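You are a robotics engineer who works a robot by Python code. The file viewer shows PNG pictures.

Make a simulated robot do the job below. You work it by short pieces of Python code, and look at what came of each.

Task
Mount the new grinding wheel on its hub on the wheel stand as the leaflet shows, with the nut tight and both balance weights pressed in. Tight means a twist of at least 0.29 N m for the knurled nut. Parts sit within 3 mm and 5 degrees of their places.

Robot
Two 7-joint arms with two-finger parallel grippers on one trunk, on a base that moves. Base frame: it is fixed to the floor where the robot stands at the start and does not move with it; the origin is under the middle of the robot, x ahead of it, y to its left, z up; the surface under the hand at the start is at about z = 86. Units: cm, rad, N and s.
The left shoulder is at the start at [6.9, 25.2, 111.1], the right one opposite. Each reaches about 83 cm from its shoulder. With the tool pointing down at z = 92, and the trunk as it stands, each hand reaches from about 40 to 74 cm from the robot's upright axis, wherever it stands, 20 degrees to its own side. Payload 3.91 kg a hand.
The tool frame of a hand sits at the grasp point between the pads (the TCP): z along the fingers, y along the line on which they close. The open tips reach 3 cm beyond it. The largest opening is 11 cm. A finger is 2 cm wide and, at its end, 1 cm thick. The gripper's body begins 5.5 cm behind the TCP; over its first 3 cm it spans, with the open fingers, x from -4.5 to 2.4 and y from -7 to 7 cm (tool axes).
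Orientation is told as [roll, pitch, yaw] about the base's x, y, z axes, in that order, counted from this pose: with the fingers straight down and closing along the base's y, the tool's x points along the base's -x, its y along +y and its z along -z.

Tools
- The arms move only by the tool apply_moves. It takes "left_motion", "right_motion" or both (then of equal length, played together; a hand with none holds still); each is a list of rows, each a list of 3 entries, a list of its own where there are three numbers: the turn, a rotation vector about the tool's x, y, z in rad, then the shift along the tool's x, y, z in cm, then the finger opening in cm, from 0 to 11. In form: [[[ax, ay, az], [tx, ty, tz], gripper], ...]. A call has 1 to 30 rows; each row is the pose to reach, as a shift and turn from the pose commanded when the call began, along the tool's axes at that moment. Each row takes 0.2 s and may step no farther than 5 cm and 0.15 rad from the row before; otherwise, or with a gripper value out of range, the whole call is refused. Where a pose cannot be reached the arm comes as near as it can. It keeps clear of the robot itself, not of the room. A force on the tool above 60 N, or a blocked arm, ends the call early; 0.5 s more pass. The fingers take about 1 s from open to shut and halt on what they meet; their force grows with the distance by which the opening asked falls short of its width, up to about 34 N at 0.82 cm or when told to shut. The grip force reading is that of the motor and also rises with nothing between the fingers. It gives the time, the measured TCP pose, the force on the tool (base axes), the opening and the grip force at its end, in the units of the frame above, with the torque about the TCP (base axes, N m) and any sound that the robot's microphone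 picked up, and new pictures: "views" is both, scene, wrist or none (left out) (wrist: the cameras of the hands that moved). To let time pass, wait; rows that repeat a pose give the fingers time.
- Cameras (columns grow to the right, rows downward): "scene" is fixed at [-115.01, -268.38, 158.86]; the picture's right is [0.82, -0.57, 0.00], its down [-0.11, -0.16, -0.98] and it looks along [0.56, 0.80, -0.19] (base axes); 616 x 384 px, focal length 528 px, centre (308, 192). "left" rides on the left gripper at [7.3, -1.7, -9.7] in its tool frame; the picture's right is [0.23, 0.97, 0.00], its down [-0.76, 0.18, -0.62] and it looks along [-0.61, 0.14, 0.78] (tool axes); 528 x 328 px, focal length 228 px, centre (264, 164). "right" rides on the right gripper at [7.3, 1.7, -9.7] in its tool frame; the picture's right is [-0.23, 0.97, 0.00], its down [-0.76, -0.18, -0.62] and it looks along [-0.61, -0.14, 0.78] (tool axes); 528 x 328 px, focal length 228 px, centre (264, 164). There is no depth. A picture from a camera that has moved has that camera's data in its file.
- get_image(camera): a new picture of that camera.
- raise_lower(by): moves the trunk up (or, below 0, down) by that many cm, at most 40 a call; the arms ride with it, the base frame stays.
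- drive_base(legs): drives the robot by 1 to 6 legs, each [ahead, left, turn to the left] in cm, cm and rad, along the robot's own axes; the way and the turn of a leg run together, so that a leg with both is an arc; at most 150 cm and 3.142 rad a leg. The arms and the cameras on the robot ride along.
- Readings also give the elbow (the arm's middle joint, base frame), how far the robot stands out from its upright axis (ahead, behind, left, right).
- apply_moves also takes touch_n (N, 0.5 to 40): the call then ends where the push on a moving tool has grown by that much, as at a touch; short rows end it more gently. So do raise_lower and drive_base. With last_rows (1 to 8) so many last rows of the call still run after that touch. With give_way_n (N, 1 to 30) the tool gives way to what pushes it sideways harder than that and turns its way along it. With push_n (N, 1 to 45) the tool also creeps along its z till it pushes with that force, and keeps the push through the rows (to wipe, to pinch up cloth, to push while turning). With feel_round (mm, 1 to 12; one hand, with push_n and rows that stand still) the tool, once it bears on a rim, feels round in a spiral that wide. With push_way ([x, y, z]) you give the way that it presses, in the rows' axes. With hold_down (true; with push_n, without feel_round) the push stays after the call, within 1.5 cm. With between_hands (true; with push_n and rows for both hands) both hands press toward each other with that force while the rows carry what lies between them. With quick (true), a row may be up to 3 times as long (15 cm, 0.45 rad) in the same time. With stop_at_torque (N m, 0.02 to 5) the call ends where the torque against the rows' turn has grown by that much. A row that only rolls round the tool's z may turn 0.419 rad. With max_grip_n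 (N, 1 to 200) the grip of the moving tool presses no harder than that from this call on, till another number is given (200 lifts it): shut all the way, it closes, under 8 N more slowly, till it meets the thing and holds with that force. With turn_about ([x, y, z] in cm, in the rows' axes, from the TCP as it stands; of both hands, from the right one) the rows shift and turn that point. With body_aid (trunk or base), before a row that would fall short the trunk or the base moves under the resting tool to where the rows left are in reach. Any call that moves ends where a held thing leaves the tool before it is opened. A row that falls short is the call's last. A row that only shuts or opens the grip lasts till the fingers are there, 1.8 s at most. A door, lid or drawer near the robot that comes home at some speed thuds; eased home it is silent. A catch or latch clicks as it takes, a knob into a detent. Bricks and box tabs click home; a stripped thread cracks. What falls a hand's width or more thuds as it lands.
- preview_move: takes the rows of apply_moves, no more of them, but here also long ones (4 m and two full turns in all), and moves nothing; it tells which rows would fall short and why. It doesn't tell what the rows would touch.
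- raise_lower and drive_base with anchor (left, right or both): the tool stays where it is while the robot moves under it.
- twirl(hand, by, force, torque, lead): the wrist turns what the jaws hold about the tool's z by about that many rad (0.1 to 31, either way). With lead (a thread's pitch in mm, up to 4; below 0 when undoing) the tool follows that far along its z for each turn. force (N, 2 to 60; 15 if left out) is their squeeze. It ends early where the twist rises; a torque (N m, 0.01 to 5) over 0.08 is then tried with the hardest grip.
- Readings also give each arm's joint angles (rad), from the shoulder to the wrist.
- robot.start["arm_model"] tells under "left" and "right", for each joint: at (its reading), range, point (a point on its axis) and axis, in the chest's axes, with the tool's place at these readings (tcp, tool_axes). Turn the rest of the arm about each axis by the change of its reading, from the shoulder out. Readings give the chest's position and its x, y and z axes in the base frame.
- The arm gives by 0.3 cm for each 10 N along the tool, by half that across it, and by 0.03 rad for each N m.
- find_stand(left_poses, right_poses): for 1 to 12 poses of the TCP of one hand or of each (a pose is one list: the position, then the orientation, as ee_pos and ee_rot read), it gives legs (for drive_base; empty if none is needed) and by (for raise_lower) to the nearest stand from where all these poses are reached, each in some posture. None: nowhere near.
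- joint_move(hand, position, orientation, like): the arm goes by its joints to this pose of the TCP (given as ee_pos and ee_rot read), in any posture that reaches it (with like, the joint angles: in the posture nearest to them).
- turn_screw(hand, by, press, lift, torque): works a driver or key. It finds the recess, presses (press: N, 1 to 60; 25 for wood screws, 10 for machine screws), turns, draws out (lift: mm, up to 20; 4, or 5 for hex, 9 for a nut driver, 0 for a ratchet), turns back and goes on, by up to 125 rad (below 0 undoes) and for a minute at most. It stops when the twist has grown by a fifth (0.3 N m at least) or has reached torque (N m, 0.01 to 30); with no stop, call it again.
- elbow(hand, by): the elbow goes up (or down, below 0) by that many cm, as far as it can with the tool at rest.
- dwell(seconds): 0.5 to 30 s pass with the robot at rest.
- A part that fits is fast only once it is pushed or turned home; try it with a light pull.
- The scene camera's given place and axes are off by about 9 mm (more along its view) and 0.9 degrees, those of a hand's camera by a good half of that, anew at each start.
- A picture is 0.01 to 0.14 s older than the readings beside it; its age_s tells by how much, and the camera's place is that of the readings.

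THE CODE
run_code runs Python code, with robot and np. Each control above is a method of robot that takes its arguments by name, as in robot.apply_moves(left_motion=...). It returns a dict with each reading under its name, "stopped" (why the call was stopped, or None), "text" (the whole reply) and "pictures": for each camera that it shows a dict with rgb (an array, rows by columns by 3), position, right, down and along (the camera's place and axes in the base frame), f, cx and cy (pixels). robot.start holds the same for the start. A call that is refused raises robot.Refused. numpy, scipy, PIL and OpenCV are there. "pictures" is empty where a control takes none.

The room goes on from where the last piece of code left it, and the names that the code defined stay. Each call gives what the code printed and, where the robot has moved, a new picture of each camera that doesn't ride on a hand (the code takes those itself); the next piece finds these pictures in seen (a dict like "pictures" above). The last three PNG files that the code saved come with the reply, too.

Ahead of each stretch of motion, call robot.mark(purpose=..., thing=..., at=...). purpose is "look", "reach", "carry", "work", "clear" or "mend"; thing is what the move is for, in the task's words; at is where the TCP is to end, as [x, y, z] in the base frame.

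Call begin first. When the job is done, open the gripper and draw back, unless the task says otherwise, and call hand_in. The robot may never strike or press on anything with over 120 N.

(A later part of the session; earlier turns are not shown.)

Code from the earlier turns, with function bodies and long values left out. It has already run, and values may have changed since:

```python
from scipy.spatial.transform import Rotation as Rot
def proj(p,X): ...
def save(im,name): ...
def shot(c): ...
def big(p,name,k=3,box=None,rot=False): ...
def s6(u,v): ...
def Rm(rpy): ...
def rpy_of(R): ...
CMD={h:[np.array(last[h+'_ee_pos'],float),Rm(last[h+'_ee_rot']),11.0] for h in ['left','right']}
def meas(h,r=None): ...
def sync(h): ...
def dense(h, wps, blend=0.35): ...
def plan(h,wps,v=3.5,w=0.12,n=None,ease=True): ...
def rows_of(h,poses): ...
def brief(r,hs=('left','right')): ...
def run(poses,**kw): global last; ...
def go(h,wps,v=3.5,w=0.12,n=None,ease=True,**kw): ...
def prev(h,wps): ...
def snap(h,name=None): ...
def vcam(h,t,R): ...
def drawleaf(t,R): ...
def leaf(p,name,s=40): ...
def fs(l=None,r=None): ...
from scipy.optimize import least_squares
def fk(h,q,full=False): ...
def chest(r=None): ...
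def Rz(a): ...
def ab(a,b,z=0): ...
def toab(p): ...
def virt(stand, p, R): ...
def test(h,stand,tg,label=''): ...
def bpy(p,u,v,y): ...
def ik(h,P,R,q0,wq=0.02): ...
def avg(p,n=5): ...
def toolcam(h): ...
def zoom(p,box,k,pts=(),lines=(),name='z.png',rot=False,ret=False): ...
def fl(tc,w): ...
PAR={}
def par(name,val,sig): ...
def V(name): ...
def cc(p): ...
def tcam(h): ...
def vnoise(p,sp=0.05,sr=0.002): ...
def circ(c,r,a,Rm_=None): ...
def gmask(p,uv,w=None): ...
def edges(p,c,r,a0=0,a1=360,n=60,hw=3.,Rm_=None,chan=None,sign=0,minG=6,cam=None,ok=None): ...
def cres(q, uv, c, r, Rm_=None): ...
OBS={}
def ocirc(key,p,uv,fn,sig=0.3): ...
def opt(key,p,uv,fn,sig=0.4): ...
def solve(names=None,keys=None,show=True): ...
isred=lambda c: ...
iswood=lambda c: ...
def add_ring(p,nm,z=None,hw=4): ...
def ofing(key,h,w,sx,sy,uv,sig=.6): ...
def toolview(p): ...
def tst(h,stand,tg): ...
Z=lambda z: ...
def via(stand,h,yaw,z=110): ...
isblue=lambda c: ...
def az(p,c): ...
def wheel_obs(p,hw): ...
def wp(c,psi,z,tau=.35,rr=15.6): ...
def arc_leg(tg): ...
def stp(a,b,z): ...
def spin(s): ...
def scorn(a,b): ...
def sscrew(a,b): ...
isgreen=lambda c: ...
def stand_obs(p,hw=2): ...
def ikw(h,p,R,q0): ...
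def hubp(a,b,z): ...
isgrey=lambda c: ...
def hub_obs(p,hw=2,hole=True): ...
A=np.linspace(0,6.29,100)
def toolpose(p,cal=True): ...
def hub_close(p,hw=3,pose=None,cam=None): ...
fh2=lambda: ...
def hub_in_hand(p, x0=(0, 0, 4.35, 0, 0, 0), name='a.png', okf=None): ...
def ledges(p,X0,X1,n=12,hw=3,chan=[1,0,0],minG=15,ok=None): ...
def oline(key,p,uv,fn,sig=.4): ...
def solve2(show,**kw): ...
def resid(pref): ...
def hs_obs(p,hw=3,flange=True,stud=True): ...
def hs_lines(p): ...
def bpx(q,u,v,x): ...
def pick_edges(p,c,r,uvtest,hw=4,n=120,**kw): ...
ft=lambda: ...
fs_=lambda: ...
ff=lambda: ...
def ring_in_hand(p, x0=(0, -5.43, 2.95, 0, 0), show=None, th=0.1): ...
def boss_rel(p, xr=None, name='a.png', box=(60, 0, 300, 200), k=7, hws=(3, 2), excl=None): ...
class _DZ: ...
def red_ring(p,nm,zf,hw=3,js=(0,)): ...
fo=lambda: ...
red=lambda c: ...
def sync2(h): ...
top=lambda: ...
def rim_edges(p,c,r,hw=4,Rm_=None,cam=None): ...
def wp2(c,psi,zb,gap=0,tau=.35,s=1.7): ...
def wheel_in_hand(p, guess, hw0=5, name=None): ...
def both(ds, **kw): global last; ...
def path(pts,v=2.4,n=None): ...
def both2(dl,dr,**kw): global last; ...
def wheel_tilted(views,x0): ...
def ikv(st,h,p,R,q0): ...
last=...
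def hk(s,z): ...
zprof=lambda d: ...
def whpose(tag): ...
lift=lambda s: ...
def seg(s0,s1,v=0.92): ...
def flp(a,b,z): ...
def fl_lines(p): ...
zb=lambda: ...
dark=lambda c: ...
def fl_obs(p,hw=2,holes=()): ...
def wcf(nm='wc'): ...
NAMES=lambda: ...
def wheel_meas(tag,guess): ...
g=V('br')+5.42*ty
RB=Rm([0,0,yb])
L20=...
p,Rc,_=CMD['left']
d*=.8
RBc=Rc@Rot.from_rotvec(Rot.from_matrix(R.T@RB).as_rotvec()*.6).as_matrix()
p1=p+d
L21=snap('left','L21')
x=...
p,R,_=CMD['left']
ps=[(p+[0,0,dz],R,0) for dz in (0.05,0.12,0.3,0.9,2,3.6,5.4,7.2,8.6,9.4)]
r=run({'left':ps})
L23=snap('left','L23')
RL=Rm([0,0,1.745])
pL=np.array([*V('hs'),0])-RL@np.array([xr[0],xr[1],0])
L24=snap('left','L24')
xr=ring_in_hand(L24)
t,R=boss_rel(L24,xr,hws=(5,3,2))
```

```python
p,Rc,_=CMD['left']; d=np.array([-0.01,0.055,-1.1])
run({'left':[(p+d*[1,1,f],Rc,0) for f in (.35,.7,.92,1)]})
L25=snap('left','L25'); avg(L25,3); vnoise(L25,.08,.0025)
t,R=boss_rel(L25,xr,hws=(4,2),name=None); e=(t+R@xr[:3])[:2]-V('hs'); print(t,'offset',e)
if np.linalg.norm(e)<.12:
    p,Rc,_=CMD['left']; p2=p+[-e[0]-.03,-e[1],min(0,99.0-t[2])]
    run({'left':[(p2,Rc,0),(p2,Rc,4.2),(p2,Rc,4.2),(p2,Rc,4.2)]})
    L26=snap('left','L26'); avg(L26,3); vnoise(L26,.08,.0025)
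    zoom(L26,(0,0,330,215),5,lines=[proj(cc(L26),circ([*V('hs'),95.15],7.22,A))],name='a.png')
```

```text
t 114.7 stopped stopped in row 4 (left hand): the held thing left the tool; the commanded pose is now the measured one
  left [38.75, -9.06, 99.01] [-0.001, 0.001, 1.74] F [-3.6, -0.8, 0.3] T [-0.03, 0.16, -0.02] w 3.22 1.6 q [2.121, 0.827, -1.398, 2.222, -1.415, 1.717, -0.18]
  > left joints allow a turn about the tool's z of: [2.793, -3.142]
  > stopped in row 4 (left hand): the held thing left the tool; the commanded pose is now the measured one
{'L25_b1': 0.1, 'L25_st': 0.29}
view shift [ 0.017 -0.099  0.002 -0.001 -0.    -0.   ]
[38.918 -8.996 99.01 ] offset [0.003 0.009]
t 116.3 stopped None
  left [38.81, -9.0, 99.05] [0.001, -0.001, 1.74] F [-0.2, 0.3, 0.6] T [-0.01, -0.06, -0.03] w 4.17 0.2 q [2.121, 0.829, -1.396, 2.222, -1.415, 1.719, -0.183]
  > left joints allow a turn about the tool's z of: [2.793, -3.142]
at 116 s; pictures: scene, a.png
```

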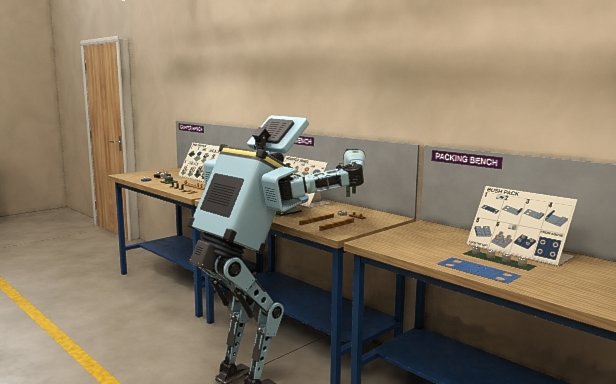

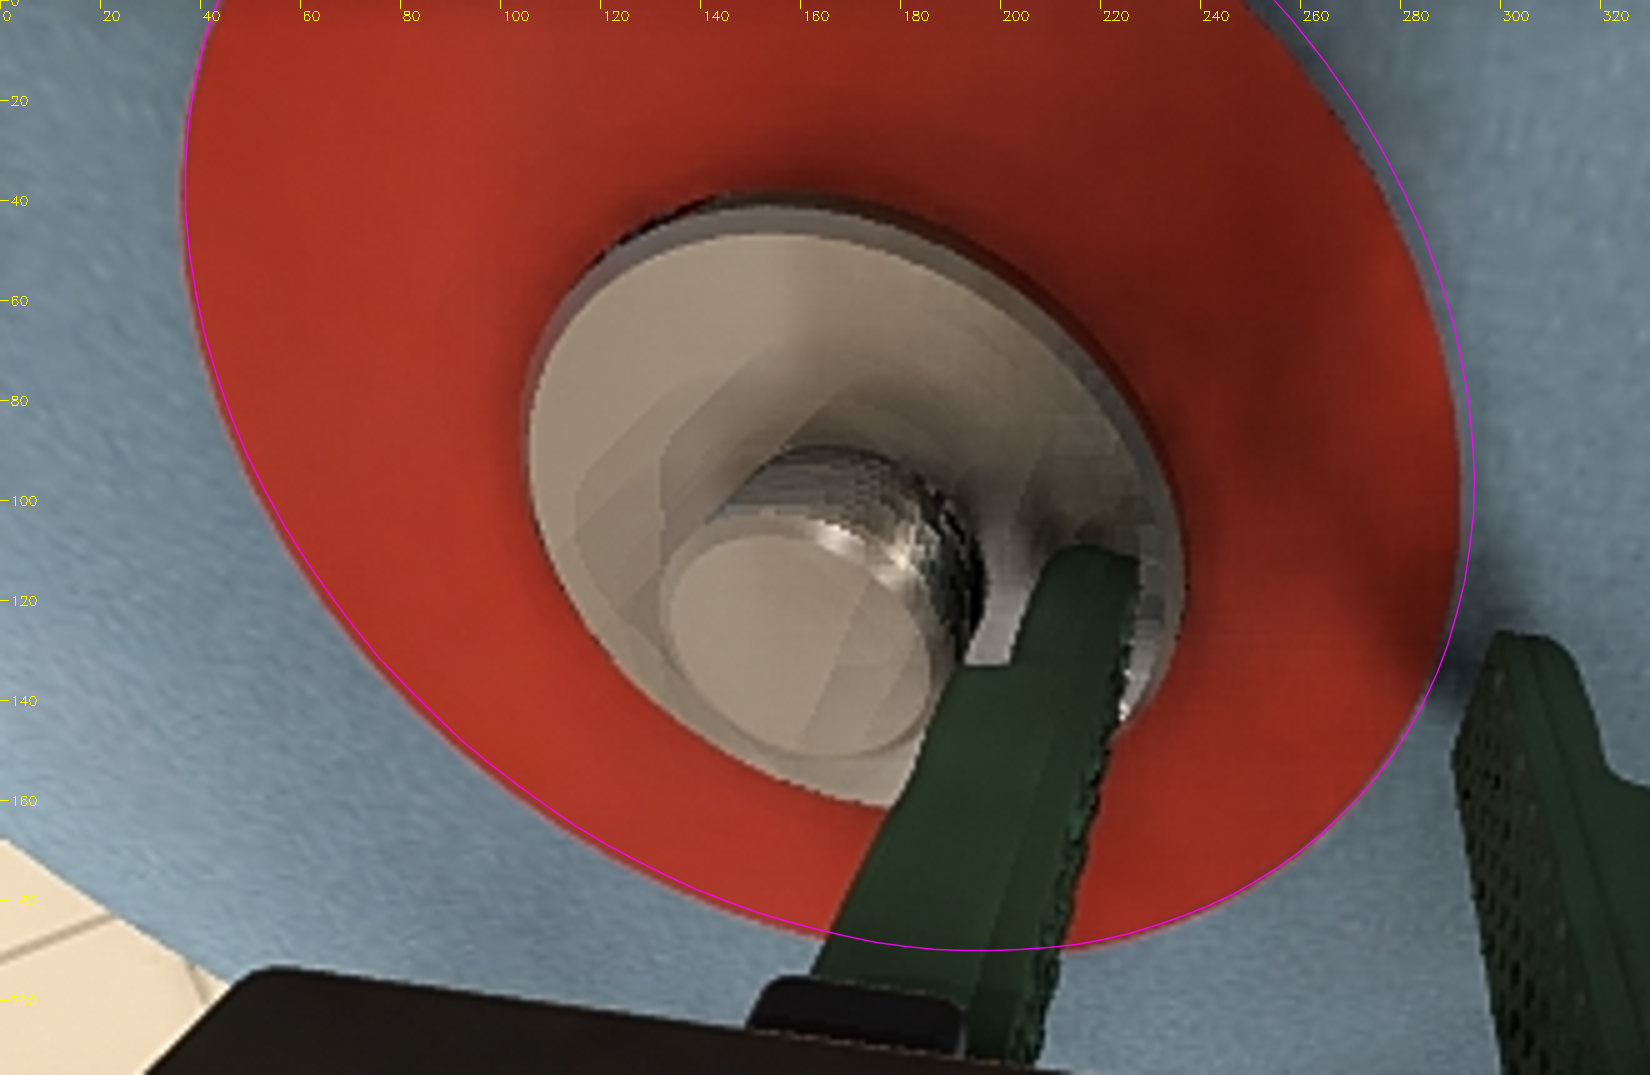

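```python
t,R=boss_rel(L26,None,hws=(3,2),name=None)
q=cc(L26); x=np.array([*V('hs'),95.15,0,0]); M=lambda x: Rot.from_rotvec([x[3],x[4],0]).as_matrix()
for hw in (4,2):
    uv=edges(L26,x[:3],7.22,n=120,hw=hw,Rm_=M(x),chan=[1,-1.2,0],sign=-1,minG=15,ok=lambda a,b: a[0]>2*a[1] and b[2]>b[0])
    x=least_squares(lambda x: cres(q,uv,x[:3],V('blr')[0],M(x)),x,loss='soft_l1',f_scale=.3).x
print('blotter 2',x,len(uv))
sync2('left'); p,Rc,_=CMD['left']
fx,fy,fyaw=V('fl'); RF=Rm([0,0,fyaw+np.pi/2])
wl=[(p+[-.3,0,3.8],Rc,4.6),(np.array([33.5,5,103]),RF,9),(np.array([fx+.3,fy-.5,100]),RF,10.5),(np.array([fx,fy,94]),RF,10.5)]
pl=plan('left',wl,v=2.8)
r=robot.preview_move(left_motion=rows_of('left',pl)); print(len(pl),r['text'])
if 'every row' in r['text'] and abs(x[2]-95.15)<.25:
    robot.mark(purpose='reach',thing='black flange',at=[fx,fy,90.1])
    run({'left':pl},max_grip_n=200)
    L27=snap('left','L27'); avg(L27); vnoise(L27,.08,.0025)
    for hw in (5,2):
        E=fl_obs(L27,hw,(1,-1)); solve(names=['v_L27'],keys=[k for k in OBS if k.startswith('L27')],show=hw==2)
    t,R=toolpose(L27); print(t,rpy_of(R))
    zoom(L27,(130,0,400,215),6,pts=E,lines=fl_lines(L27),name='a.png')
```

```text
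{'L26_b1': 0.54, 'L26_st': 1.0}
view shift [ 0.016  0.273 -0.398 -0.003 -0.007  0.001]
blotter 2 [44.446 -7.634 94.771 -0.004 -0.004] 82
15 every row is in reach
at 116 s; pictures: scene
```

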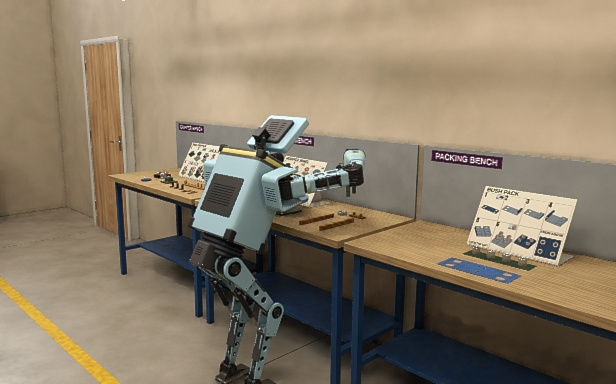

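```python
PAR['v_L26'][0][:]=[0.03,-0.02,0,0,0,0]
t,R=boss_rel(L26,None,hws=(1.5,1.5),name=None)
q=cc(L26); x=np.array([*V('hs'),95.15,0,0])
for hw in (4,2):
    uv=edges(L26,x[:3],7.22,n=120,hw=hw,Rm_=M(x),chan=[1,-1.2,0],sign=-1,minG=15,ok=lambda a,b: a[0]>2*a[1] and b[2]>b[0])
    x=least_squares(lambda x: cres(q,uv,x[:3],V('blr')[0],M(x)),x,loss='soft_l1',f_scale=.3).x
print('blotter 2',x,len(uv))
if abs(x[2]-95.15)<.25:
    robot.mark(purpose='reach',thing='black flange',at=[fx,fy,90.1])
    run({'left':pl},max_grip_n=200)
    L27=snap('left','L27'); avg(L27); vnoise(L27,.08,.0025)
    for hw in (5,2):
        E=fl_obs(L27,hw,(1,-1)); solve(names=['v_L27'],keys=[k for k in OBS if k.startswith('L27')],show=hw==2)
    t,R=toolpose(L27); print(t,rpy_of(R))
    zoom(L27,(130,0,400,215),6,pts=E,lines=fl_lines(L27),name='a.png')
```

```text
{'L26_b1': 0.12, 'L26_st': 0.37}
view shift [-0.01  -0.148  0.057 -0.002  0.    -0.   ]
blotter 2 [44.334 -8.036 95.222 -0.002  0.004] 82
t 119.8 stopped None
  left [29.21, 15.18, 93.89] [-0.007, 0.001, 1.75] F [0.3, 0.0, 0.0] T [0.01, 0.0, -0.01] w 10.48 0.2 q [1.922, 1.656, -1.37, 2.25, -1.531, 1.593, -0.988]
  > left joints allow a turn about the tool's z of: [1.92, -3.84]
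v_L27 [ 0.011 -0.016 -0.005  0.007  0.002 -0.001] +- [0.031 0.028 0.025 0.002 0.002 0.001]
{'L27_fl0': 0.2, 'L27_fl1': 1.18, 'L27_fl2': 0.32, 'L27_fl3': 0.54, 'L27_flh1': 0.24, 'L27_flh-1': 0.72}
[29.149 15.238 93.871] [-0.006 -0.001  1.752]
at 120 s; pictures: scene, a.png
```

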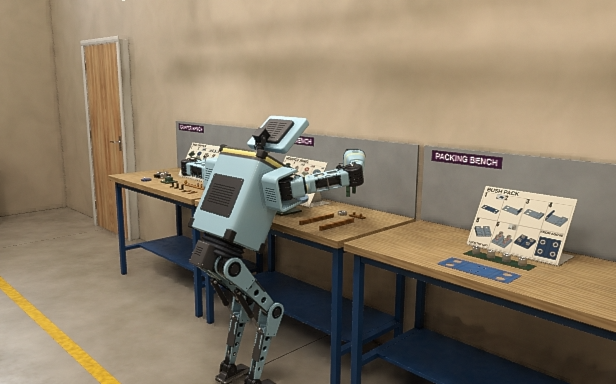

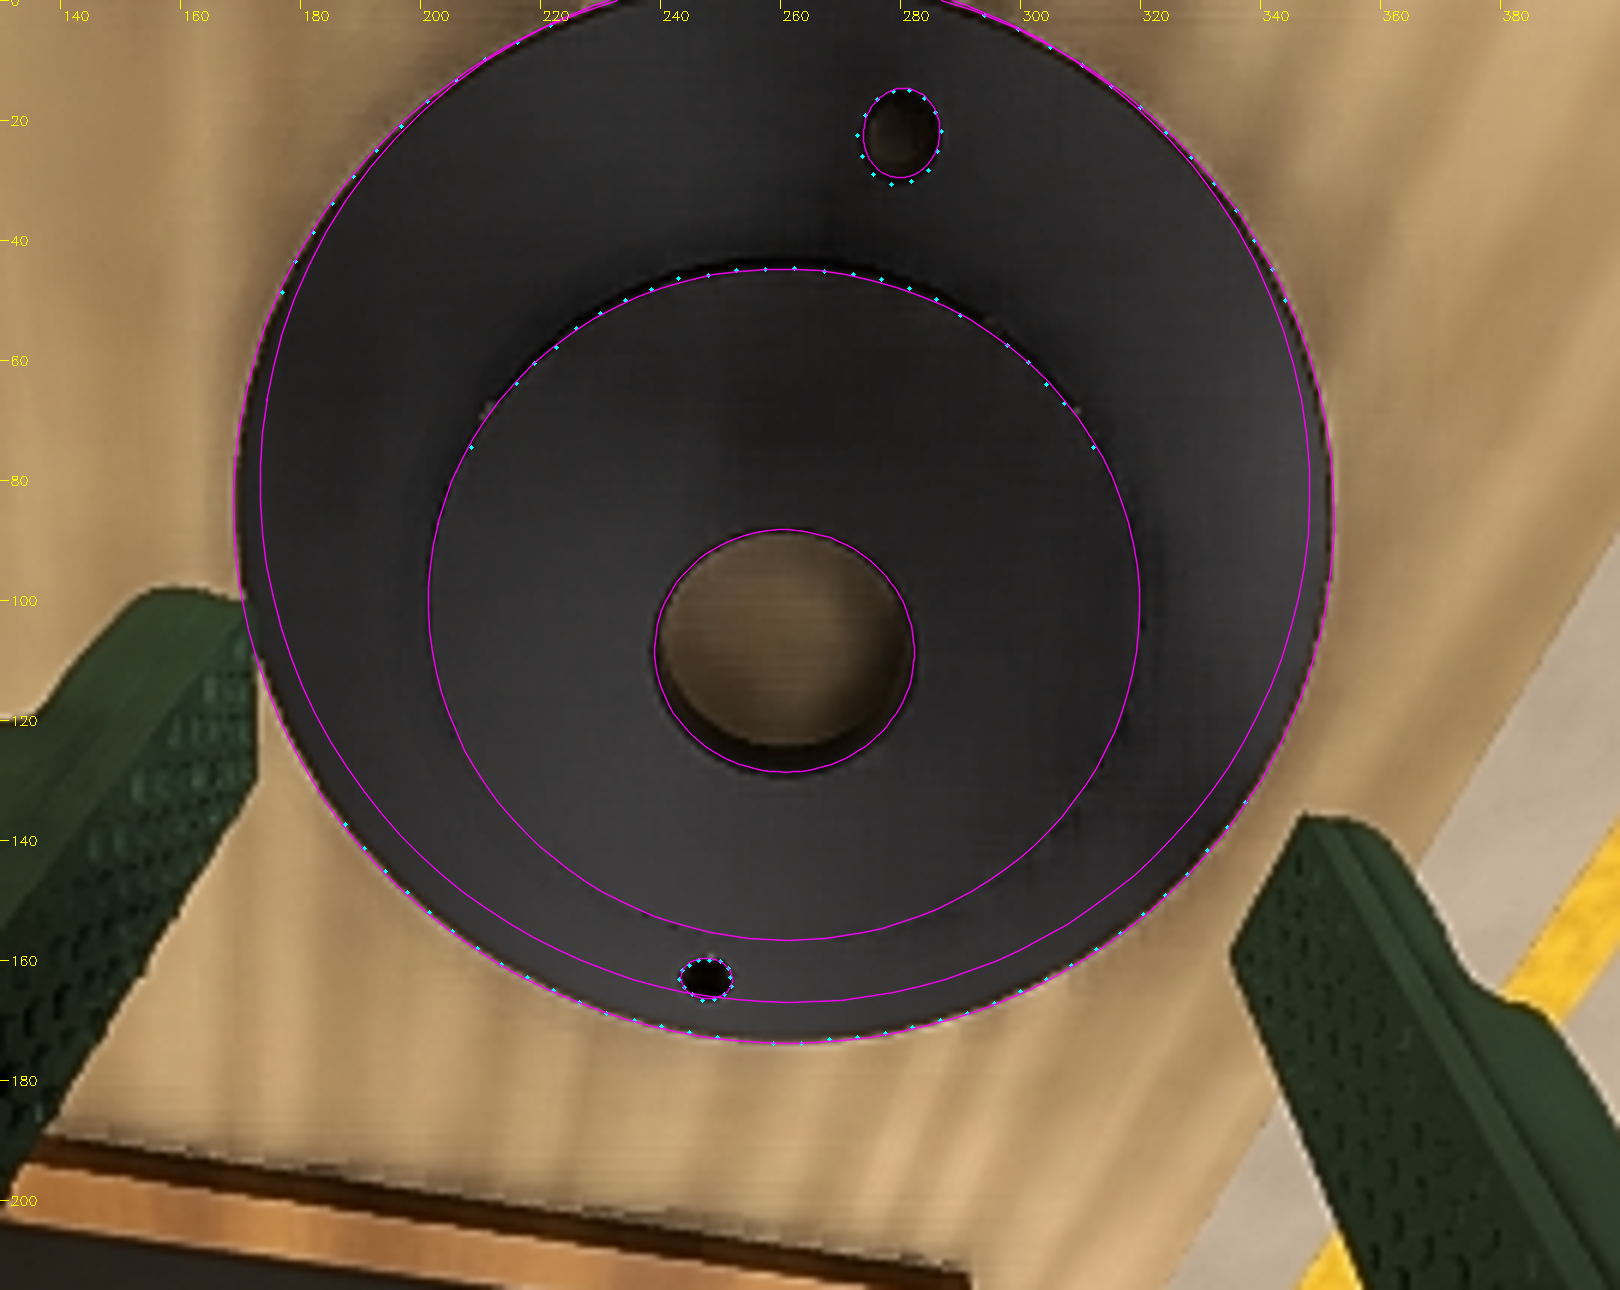

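```python
del OBS['L27_fl1']; OBS.pop('L8_fl3',None)
keys=[k for k in OBS if '_fl' in k and k.split('_')[0] in ('L0','c3l','c4l','L8','L27')]
solve(names=['fl','fld','v_L27'],keys=keys)
t,R=toolpose(L27); print(t,rpy_of(R))
p,Rc,_=CMD['left']; d=(flp(0,0,0)-t)*[.7,.7,0]; p1=p+d
Rc2=Rc@Rot.from_rotvec(Rot.from_matrix(R.T@RF).as_rotvec()*.5).as_matrix()
z0=p[2]-t[2]
run({'left':[([p1[0],p1[1],z+z0],Rc2,9.8) for z in (93.0,91.8,91.0)]})
r=run({'left':[([p1[0],p1[1],z+z0],Rc2,9.8) for z in (90.6,90.35,90.2,90.1,90.0,89.9,89.8,89.7)]},touch_n=2.5)
L28=snap('left','L28'); avg(L28,3); vnoise(L28,.08,.0025)
for hw in (4,2):
    E=fl_obs(L28,hw,(1,-1)); OBS.pop('L28_fl1',None); solve(names=['v_L28'],keys=[k for k in OBS if k.startswith('L28')],show=hw==2)
t,R=toolpose(L28); ft_=R.T@(flp(0,0,V('fld')[1])-t); print(t,rpy_of(R),'flange in tool',ft_)
zoom(L28,(110,0,420,225),5,pts=E,lines=fl_lines(L28),name='a.png')
```

```text
fl [29.194 15.318  0.178] +- [0.009 0.012 0.002]
fld [ 6.737 86.977  4.333 87.513  1.582  5.591  0.399] +- [0.011 0.026 0.013 0.032 0.024 0.009 0.004]
v_L27 [-0.007  0.036  0.115  0.002 -0.    -0.   ] +- [0.033 0.032 0.034 0.002 0.002 0.002]
{'L0_fl0': 0.09, 'L0_fl1': 0.17, 'L0_fl2': 0.12, 'L0_flh1': 0.24, 'L0_flh-1': 0.14, 'c3l_fl0': 0.2, 'c3l_fl1': 0.14, 'c3l_fl2': 0.11, 'c3l_fl3': 0.08, 'c3l_flh-1': 0.2, 'L8_fl0': 0.11, 'L8_fl1': 0.19, 'L8_fl2': 0.23, 'L8_flh-1': 0.14, 'c4l_fl1': 0.17, 'c4l_fl2': 0.12, 'c4l_fl3': 0.23, 'c4l_flh-1': 0.15, 'L27_fl0': 0.13, 'L27_fl2': 0.31, 'L27_fl3': 0.25, 'L27_flh1': 0.25, 'L27_flh-1': 0.37}
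[29.151 15.241 93.95 ] [-0.008  0.004  1.752]
t 120.7 stopped None
  left [29.17, 15.31, 90.94] [0.0, -0.002, 1.75] F [0.3, 0.0, 0.3] T [0.01, -0.01, 0.0] w 9.82 0.0 q [1.861, 1.649, -1.414, 2.244, -1.597, 1.518, -0.983]
  > left joints allow a turn about the tool's z of: [1.92, -3.84]
t 122.6 stopped stopped in row 7 (left hand): the force on the tool changed by as much as was asked; the commanded pose now lies on the row's line, as far along as the tool got
  left [29.25, 15.2, 90.01] [0.0, -0.002, 1.75] F [-0.6, -0.9, 0.0] T [0.01, 0.01, -0.04] w 9.82 0.1 q [1.841, 1.648, -1.426, 2.244, -1.616, 1.492, -0.981]
  > left joints allow a turn about the tool's z of: [1.92, -3.84]
  > stopped in row 7 (left hand): the force on the tool changed by as much as was asked; the commanded pose now lies on the row's line, as far along as the tool got
v_L28 [ 0.089 -0.062  0.137 -0.002 -0.001  0.003] +- [0.022 0.022 0.03  0.002 0.002 0.001]
{'L28_fl0': 0.13, 'L28_fl2': 0.46, 'L28_flh1': 0.31, 'L28_flh-1': 0.78}
[29.239 15.257 90.013] [-0.002 -0.001  1.753] flange in tool [-0.064  0.039  3.036]
at 123 s; pictures: scene, a.png
```

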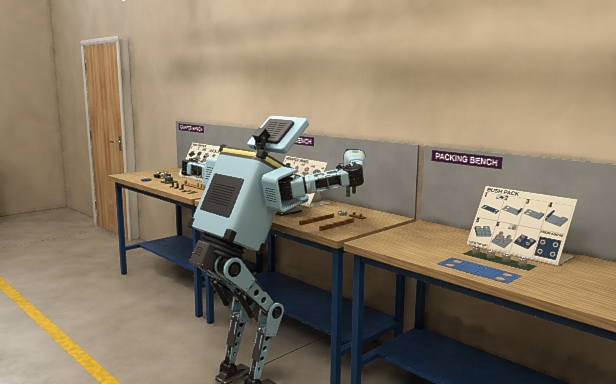

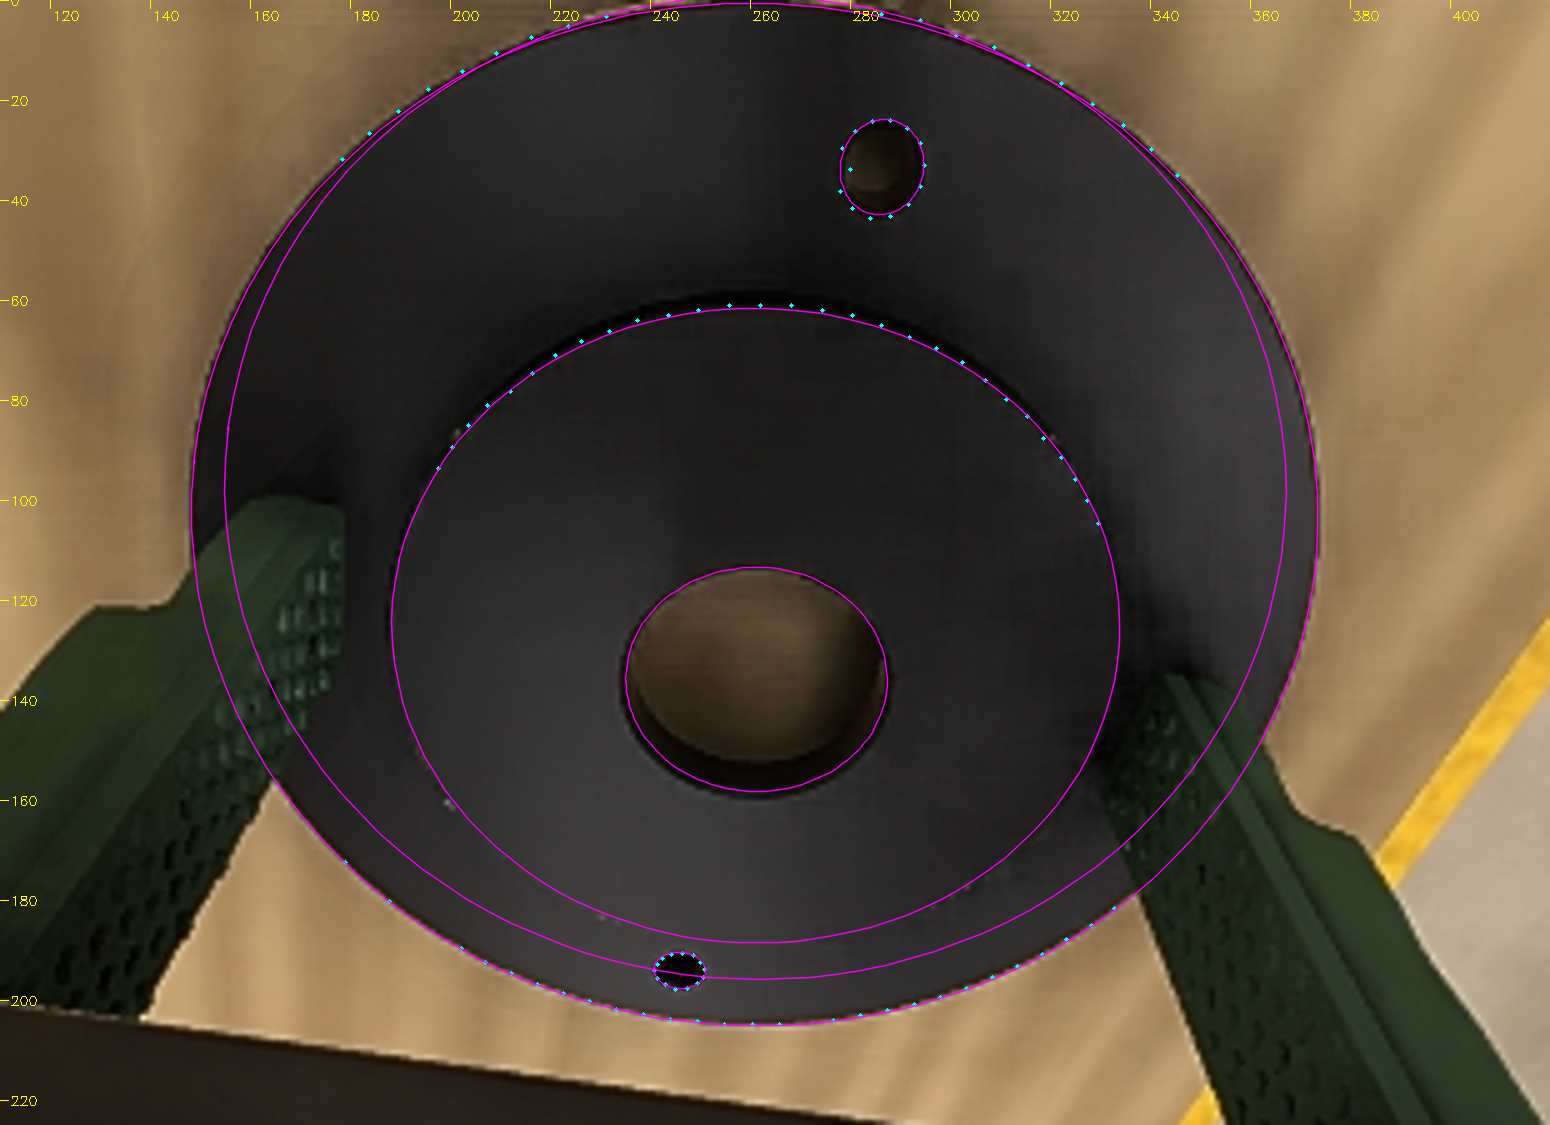

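```python
p,R,_=CMD['left']
run({'left':[(p,R,9.2),(p,R,0),(p,R,0)]})
def flange_in_hand(p,x0=(0,0,3.04,0,0,0),name=None):
    # centre of the outer ring's top face in the tool frame, tilt, spin
    q=toolview(p); x=np.array(x0,float); d=V('fld')
    M=lambda x: Rot.from_rotvec([x[3],x[4],0]).as_matrix()@Rz(x[5])
    def cs(x):
        m=M(x); o=x[:3]
        return [(o,d[0],m),(o+m@[d[5],0,0],d[6],m),(o-m@[d[5],0,0],d[6],m),(o+m@[0,0,-(d[3]-d[1])],d[2],m)]
    for hw in (4,2):
        c=cs(x)
        E=[edges(p,c[0][0],c[0][1],60,300,n=70,hw=hw,Rm_=c[0][2],cam=q,minG=30,chan=[1,1,1],sign=1,ok=lambda a,b: dark(a) and a[2]>=a[1]*.9 and not isgreen(b)),
           edges(p,c[1][0],c[1][1],n=14,hw=hw,Rm_=c[1][2],cam=q,minG=8),
           edges(p,c[2][0],c[2][1],n=14,hw=hw,Rm_=c[2][2],cam=q,chan=[1,1,1],sign=1,minG=15),
           edges(p,c[3][0],c[3][1],-55,55,n=30,hw=hw,Rm_=c[3][2],cam=q,chan=[1,1,1],sign=-1,minG=20)]
        f=lambda x: np.concatenate([cres(q,e_,*c_) for e_,c_ in zip(E,cs(x)) if len(e_)]+[x[3:5]/0.03])
        s=least_squares(f,x,loss='soft_l1',f_scale=.3); x=s.x
    print('flange in tool',x,[len(e_) for e_ in E],np.sqrt(np.mean(s.fun**2)).round(2))
    if name: zoom(p,(110,0,420,225),5,pts=np.vstack(E),lines=[proj(q,circ(c_[0],c_[1],A,c_[2])) for c_ in cs(x)],name=name)
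    return x
if last['left_grip_width']>8:
    robot.mark(purpose='carry',thing='black flange',at=[*V('hs'),99.25])
    run({'left':[(p+[0,0,dz],R,0) for dz in (.2,.7,1.5,2.4,3.0)]})
    L29=snap('left','L29'); avg(L29,4); xf=flange_in_hand(L29,name='a.png')
```

```text
t 123.7 stopped None
  left [29.23, 15.2, 90.01] [0.0, -0.002, 1.75] F [-0.9, 0.5, 0.1] T [0.04, -0.01, -0.02] w 8.77 33.8 q [1.84, 1.648, -1.426, 2.244, -1.614, 1.492, -0.981]
  > left joints allow a turn about the tool's z of: [1.92, -3.84]
t 125.1 stopped None
  left [29.15, 15.18, 93.06] [0.002, -0.002, 1.75] F [-0.1, -0.5, -10.5] T [0.0, 0.01, 0.0] w 8.77 34.3 q [1.876, 1.651, -1.354, 2.244, -1.548, 1.58, -0.986]
  > left joints allow a turn about the tool's z of: [1.92, -3.84]
flange in tool [-0.062 -0.007  3.043 -0.007 -0.002  0.006] [33, 12, 14, 30] 0.63
at 125 s; pictures: scene, a.png
```

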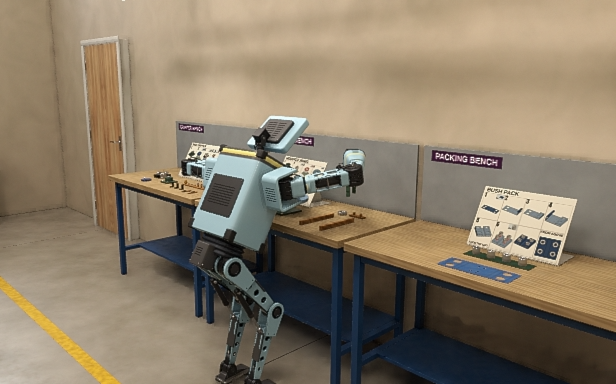

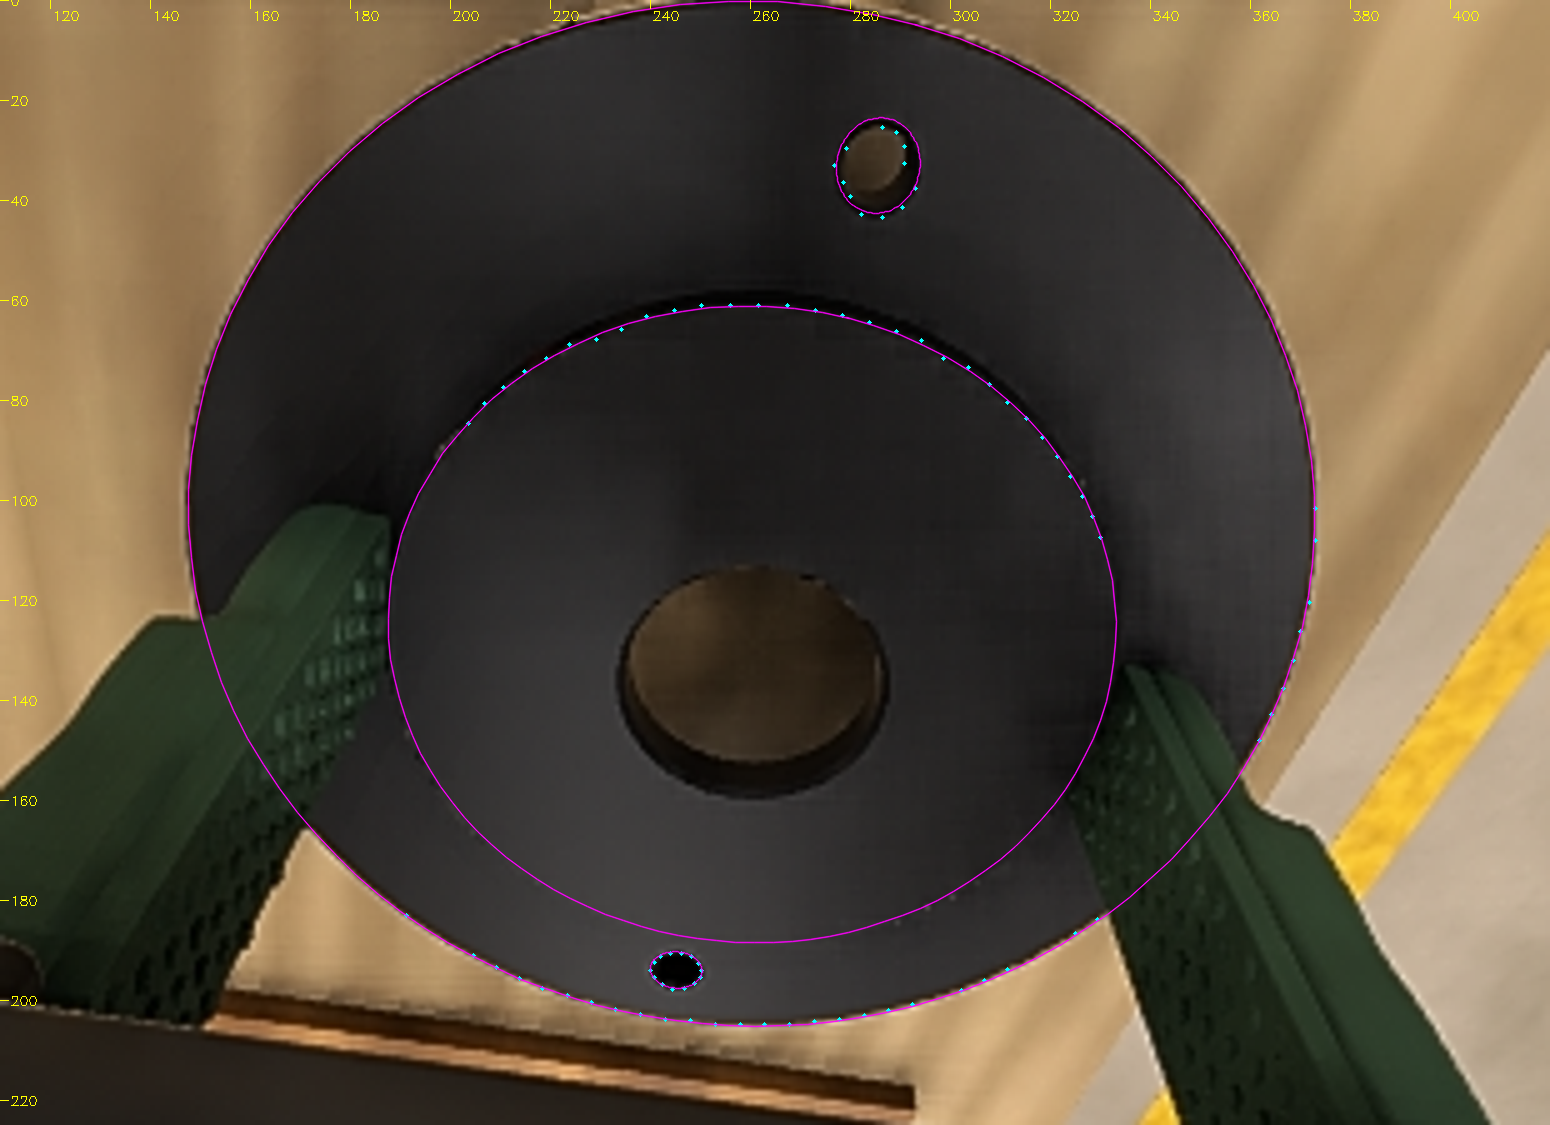

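```python
sync2('left'); p,Rc,_=CMD['left']
RF=Rm([0,0,V('st')[2]+np.pi/2+0.004])
tg=np.array([*V('hs'),0])-RF@np.array([xf[0],xf[1],0]); tg[2]=102.6
ds=path([p,p+[.4,-.5,6],p+[2.2,-3.3,10.2],[38,1.5,104],tg+[-.6,1,1.1],tg],v=1.9)
ps=[(d_,RF,0) for d_ in ds]
r=robot.preview_move(left_motion=rows_of('left',ps)); print(len(ps),r['text'])
if 'every row' in r['text']:
    run({'left':ps})
    L30=snap('left','L30'); avg(L30); vnoise(L30,.08,.0025)
    zoom(L30,(110,0,420,225),5,lines=hs_lines(L30)+[proj(cc(L30),circ([*V('hs'),95.2],7.22,A))],name='a.png')
    big(L30,'l.png',3,rot=True)
```

```text
22 every row is in reach
t 130.3 stopped None
  left [44.21, -8.15, 102.62] [0.002, -0.002, 1.75] F [-0.6, 0.0, -9.8] T [-0.01, -0.02, -0.03] w 8.77 34.5 q [2.189, 0.754, -1.389, 1.997, -1.382, 1.777, -0.311]
  > left joints allow a turn about the tool's z of: [2.618, -3.316]
at 130 s; pictures: scene, a.png, l.png
```

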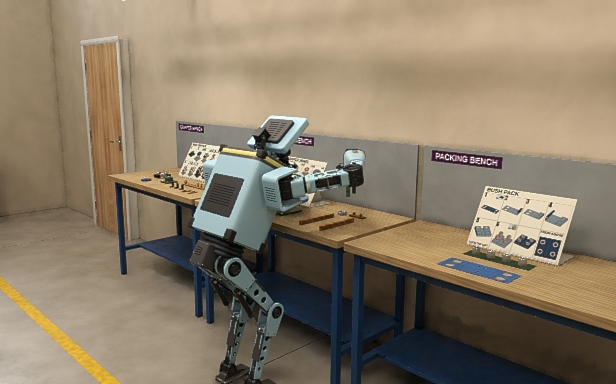

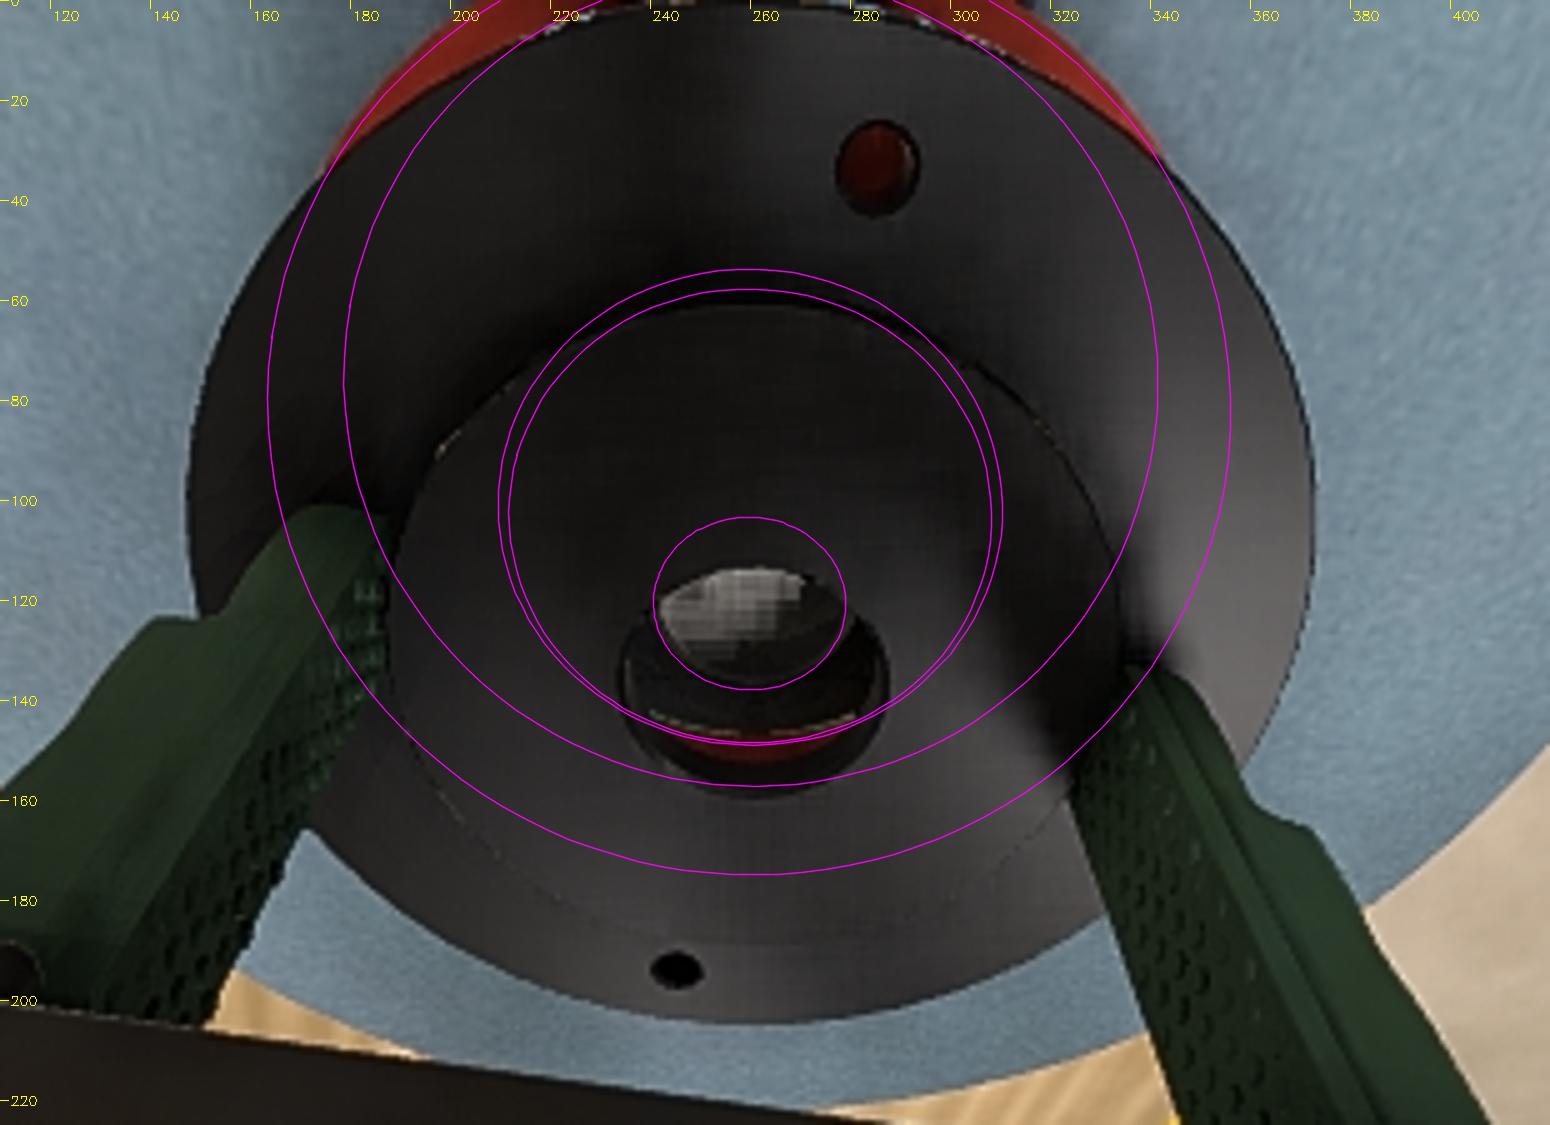

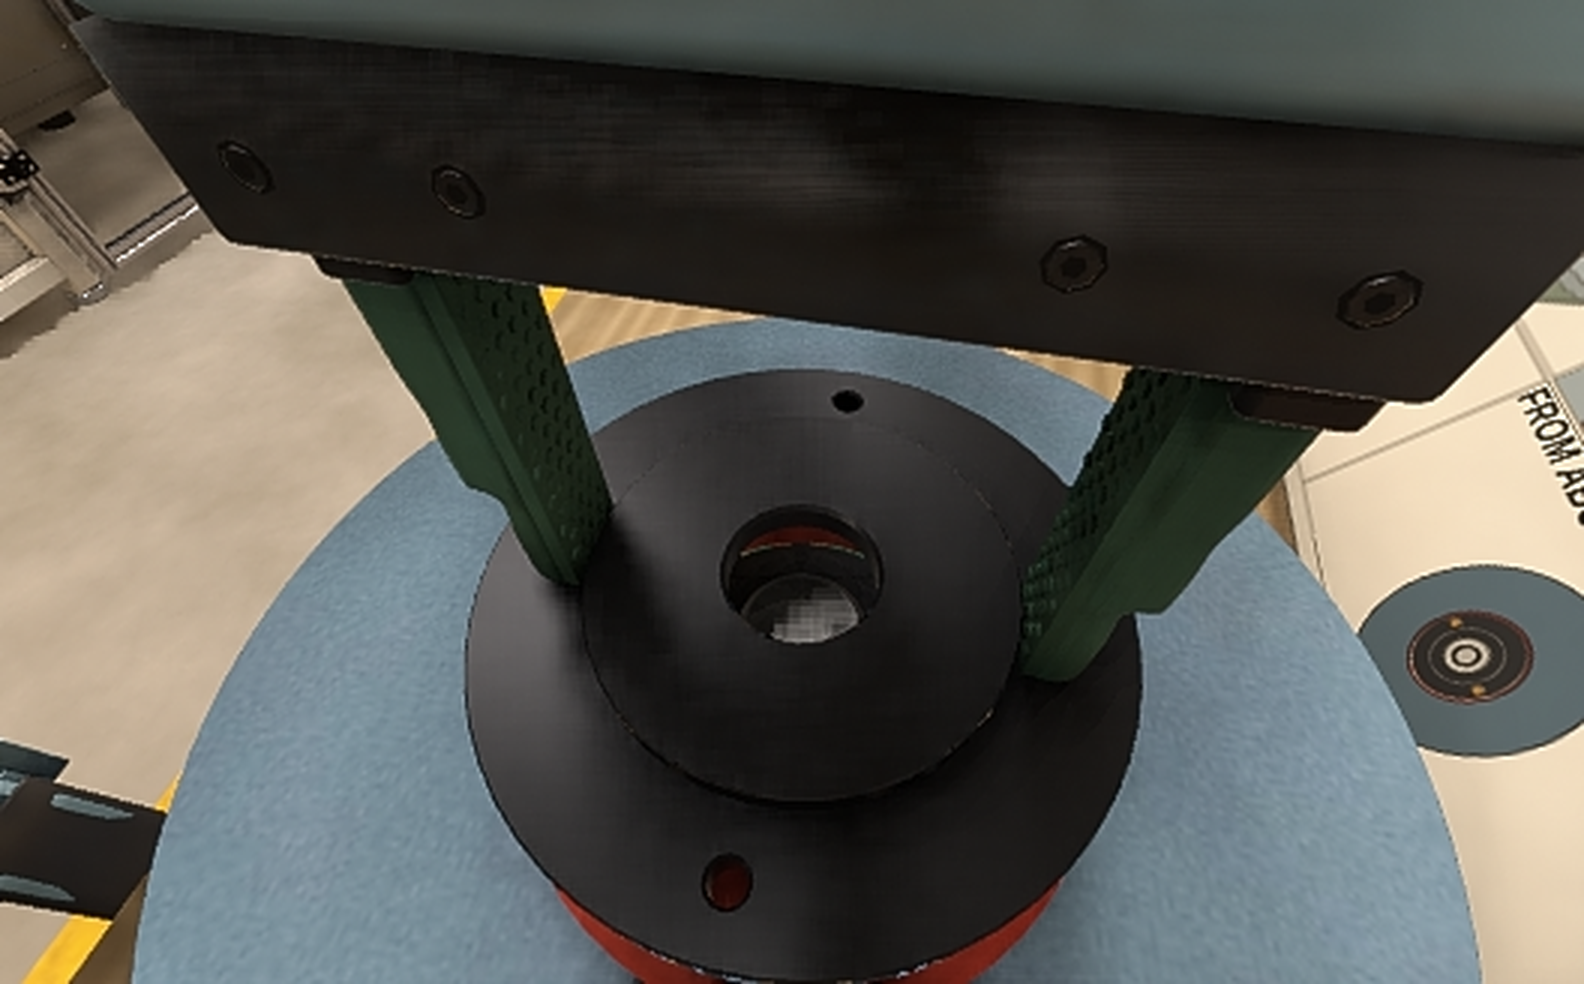

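```python
par('wm',[*V('hs'),95.08],np.array([.03,.03,.06]))
wmf=lambda: (V('wm'),V('whd')[0])
def locate(p,hw0=5,extra=(),show=True):
    for hw in (hw0,2):
        uv=edges(p,*wmf(),n=240,hw=hw,chan=[1,0,-1],sign=1,minG=12,ok=lambda a,b: a[2]>a[0]*1.05 and a[2]>70 and b[0]>b[2]*1.1 and b[0]>b[1])
        ocirc(p['name']+'_rim',p,uv,wmf,.3)
        solve(names=['v_'+p['name']]+list(extra),keys=[k for k in OBS if k.startswith(p['name']+'_')],show=show and hw==2)
    print('rim pts',len(uv)); return toolpose(p)
vnoise(L20,.08,.0025)
t,R=locate(L30)
xf=flange_in_hand(L30,xf)
M_=Rot.from_rotvec([xf[3],xf[4],0]).as_matrix()@Rz(xf[5])
c=t+R@xf[:3]; print(t,rpy_of(R),'flange centre',c,'hub',V('hs'),'normal',R@M_[:,2],'hole line',np.arctan2(*( -R@M_[:,0])[1::-1]))
zoom(L30,(220,90,300,170),14,lines=hs_lines(L30),name='a.png')
```

```text
v_L30 [ 0.01   0.095  0.044  0.003  0.001 -0.   ] +- [0.052 0.055 0.017 0.002 0.002 0.002]
{'L30_rim': 0.25}
rim pts 100
flange in tool [-0.049 -0.011  3.018 -0.006  0.     0.004] [53, 14, 14, 27] 0.37
[ 44.269  -8.098 102.616] [ 0.    -0.006  1.752] flange centre [44.267 -8.032 99.598] hub [44.282 -8.05 ] normal [-0.008  0.004 -1.   ] hole line 1.7483671031052883
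at 130 s; pictures: a.png
```

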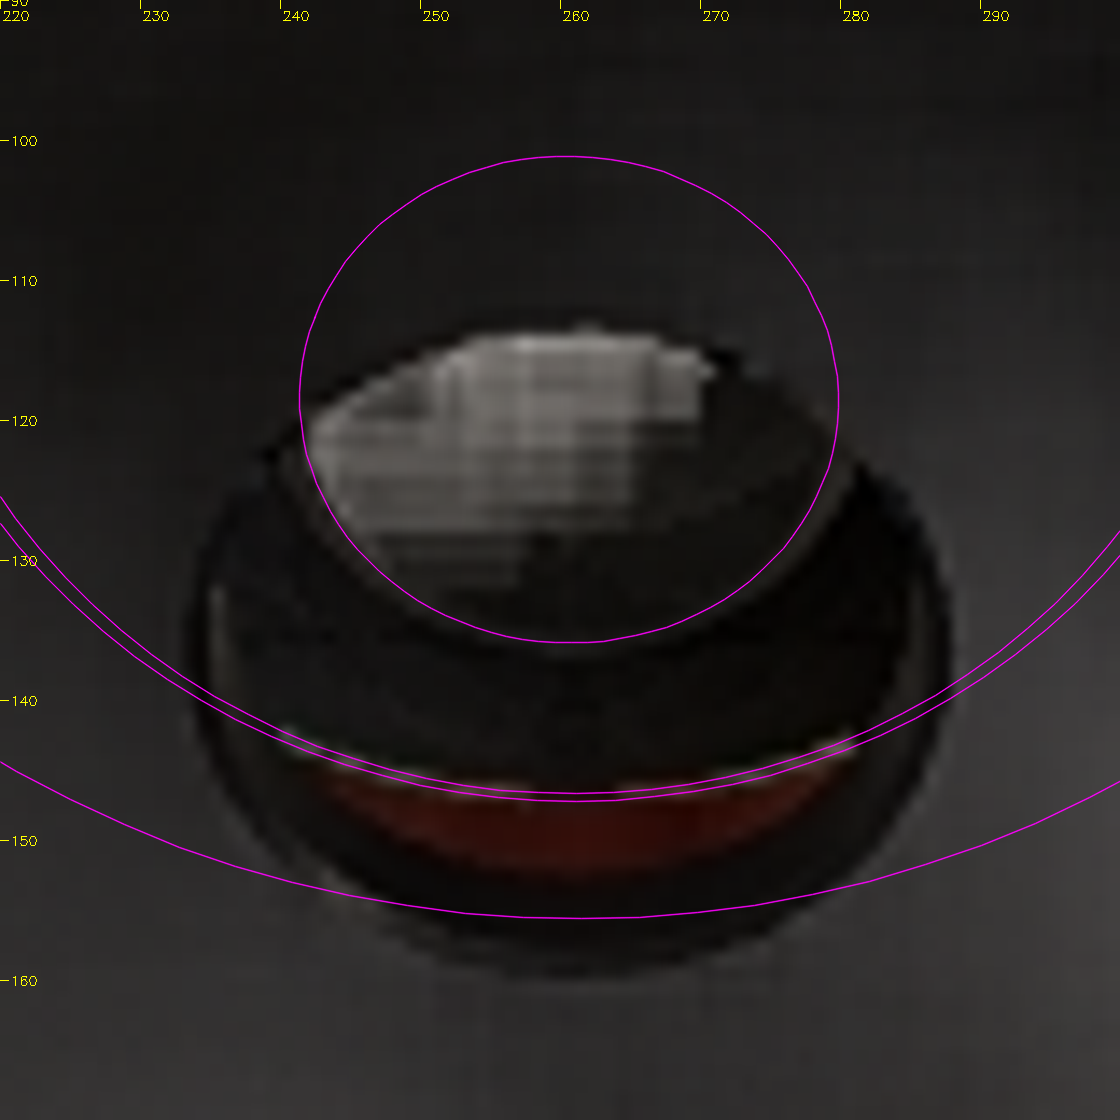

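```python
p,Rc,_=CMD['left']
ps=[(p+[0.02,-0.02,-d],Rc,0) for d in (.5,1,1.4,1.8,2.2,2.6,2.9,3.15,3.35,3.55,3.75,3.9)]
r=run({'left':ps},touch_n=7)
L31=snap('left','L31'); avg(L31); vnoise(L31,.08,.0025); t,R=locate(L31); xf=flange_in_hand(L31,xf); print('flange ring top',t+R@xf[:3])
big(L31,'l.png',3,rot=True)
```

```text
t 133.2 stopped stopped in row 12 (left hand): the force on the tool changed by as much as was asked; the commanded pose now lies on the row's line, as far along as the tool got
  left [44.16, -8.28, 99.27] [0.0, -0.002, 1.75] F [-0.2, -0.1, -7.6] T [-0.01, -0.06, 0.05] w 8.77 33.9 q [2.135, 0.763, -1.429, 2.023, -1.449, 1.721, -0.309]
  > left joints allow a turn about the tool's z of: [2.618, -3.316]
  > stopped in row 12 (left hand): the force on the tool changed by as much as was asked; the commanded pose now lies on the row's line, as far along as the tool got
v_L31 [-0.02   0.05  -0.024  0.001  0.001  0.   ] +- [0.053 0.055 0.016 0.002 0.002 0.002]
{'L31_rim': 0.1}
rim pts 53
flange in tool [-0.052 -0.013  3.012 -0.009  0.004  0.005] [48, 14, 14, 29] 0.35
flange ring top [44.327 -8.105 96.287]
at 133 s; pictures: scene, l.png
```

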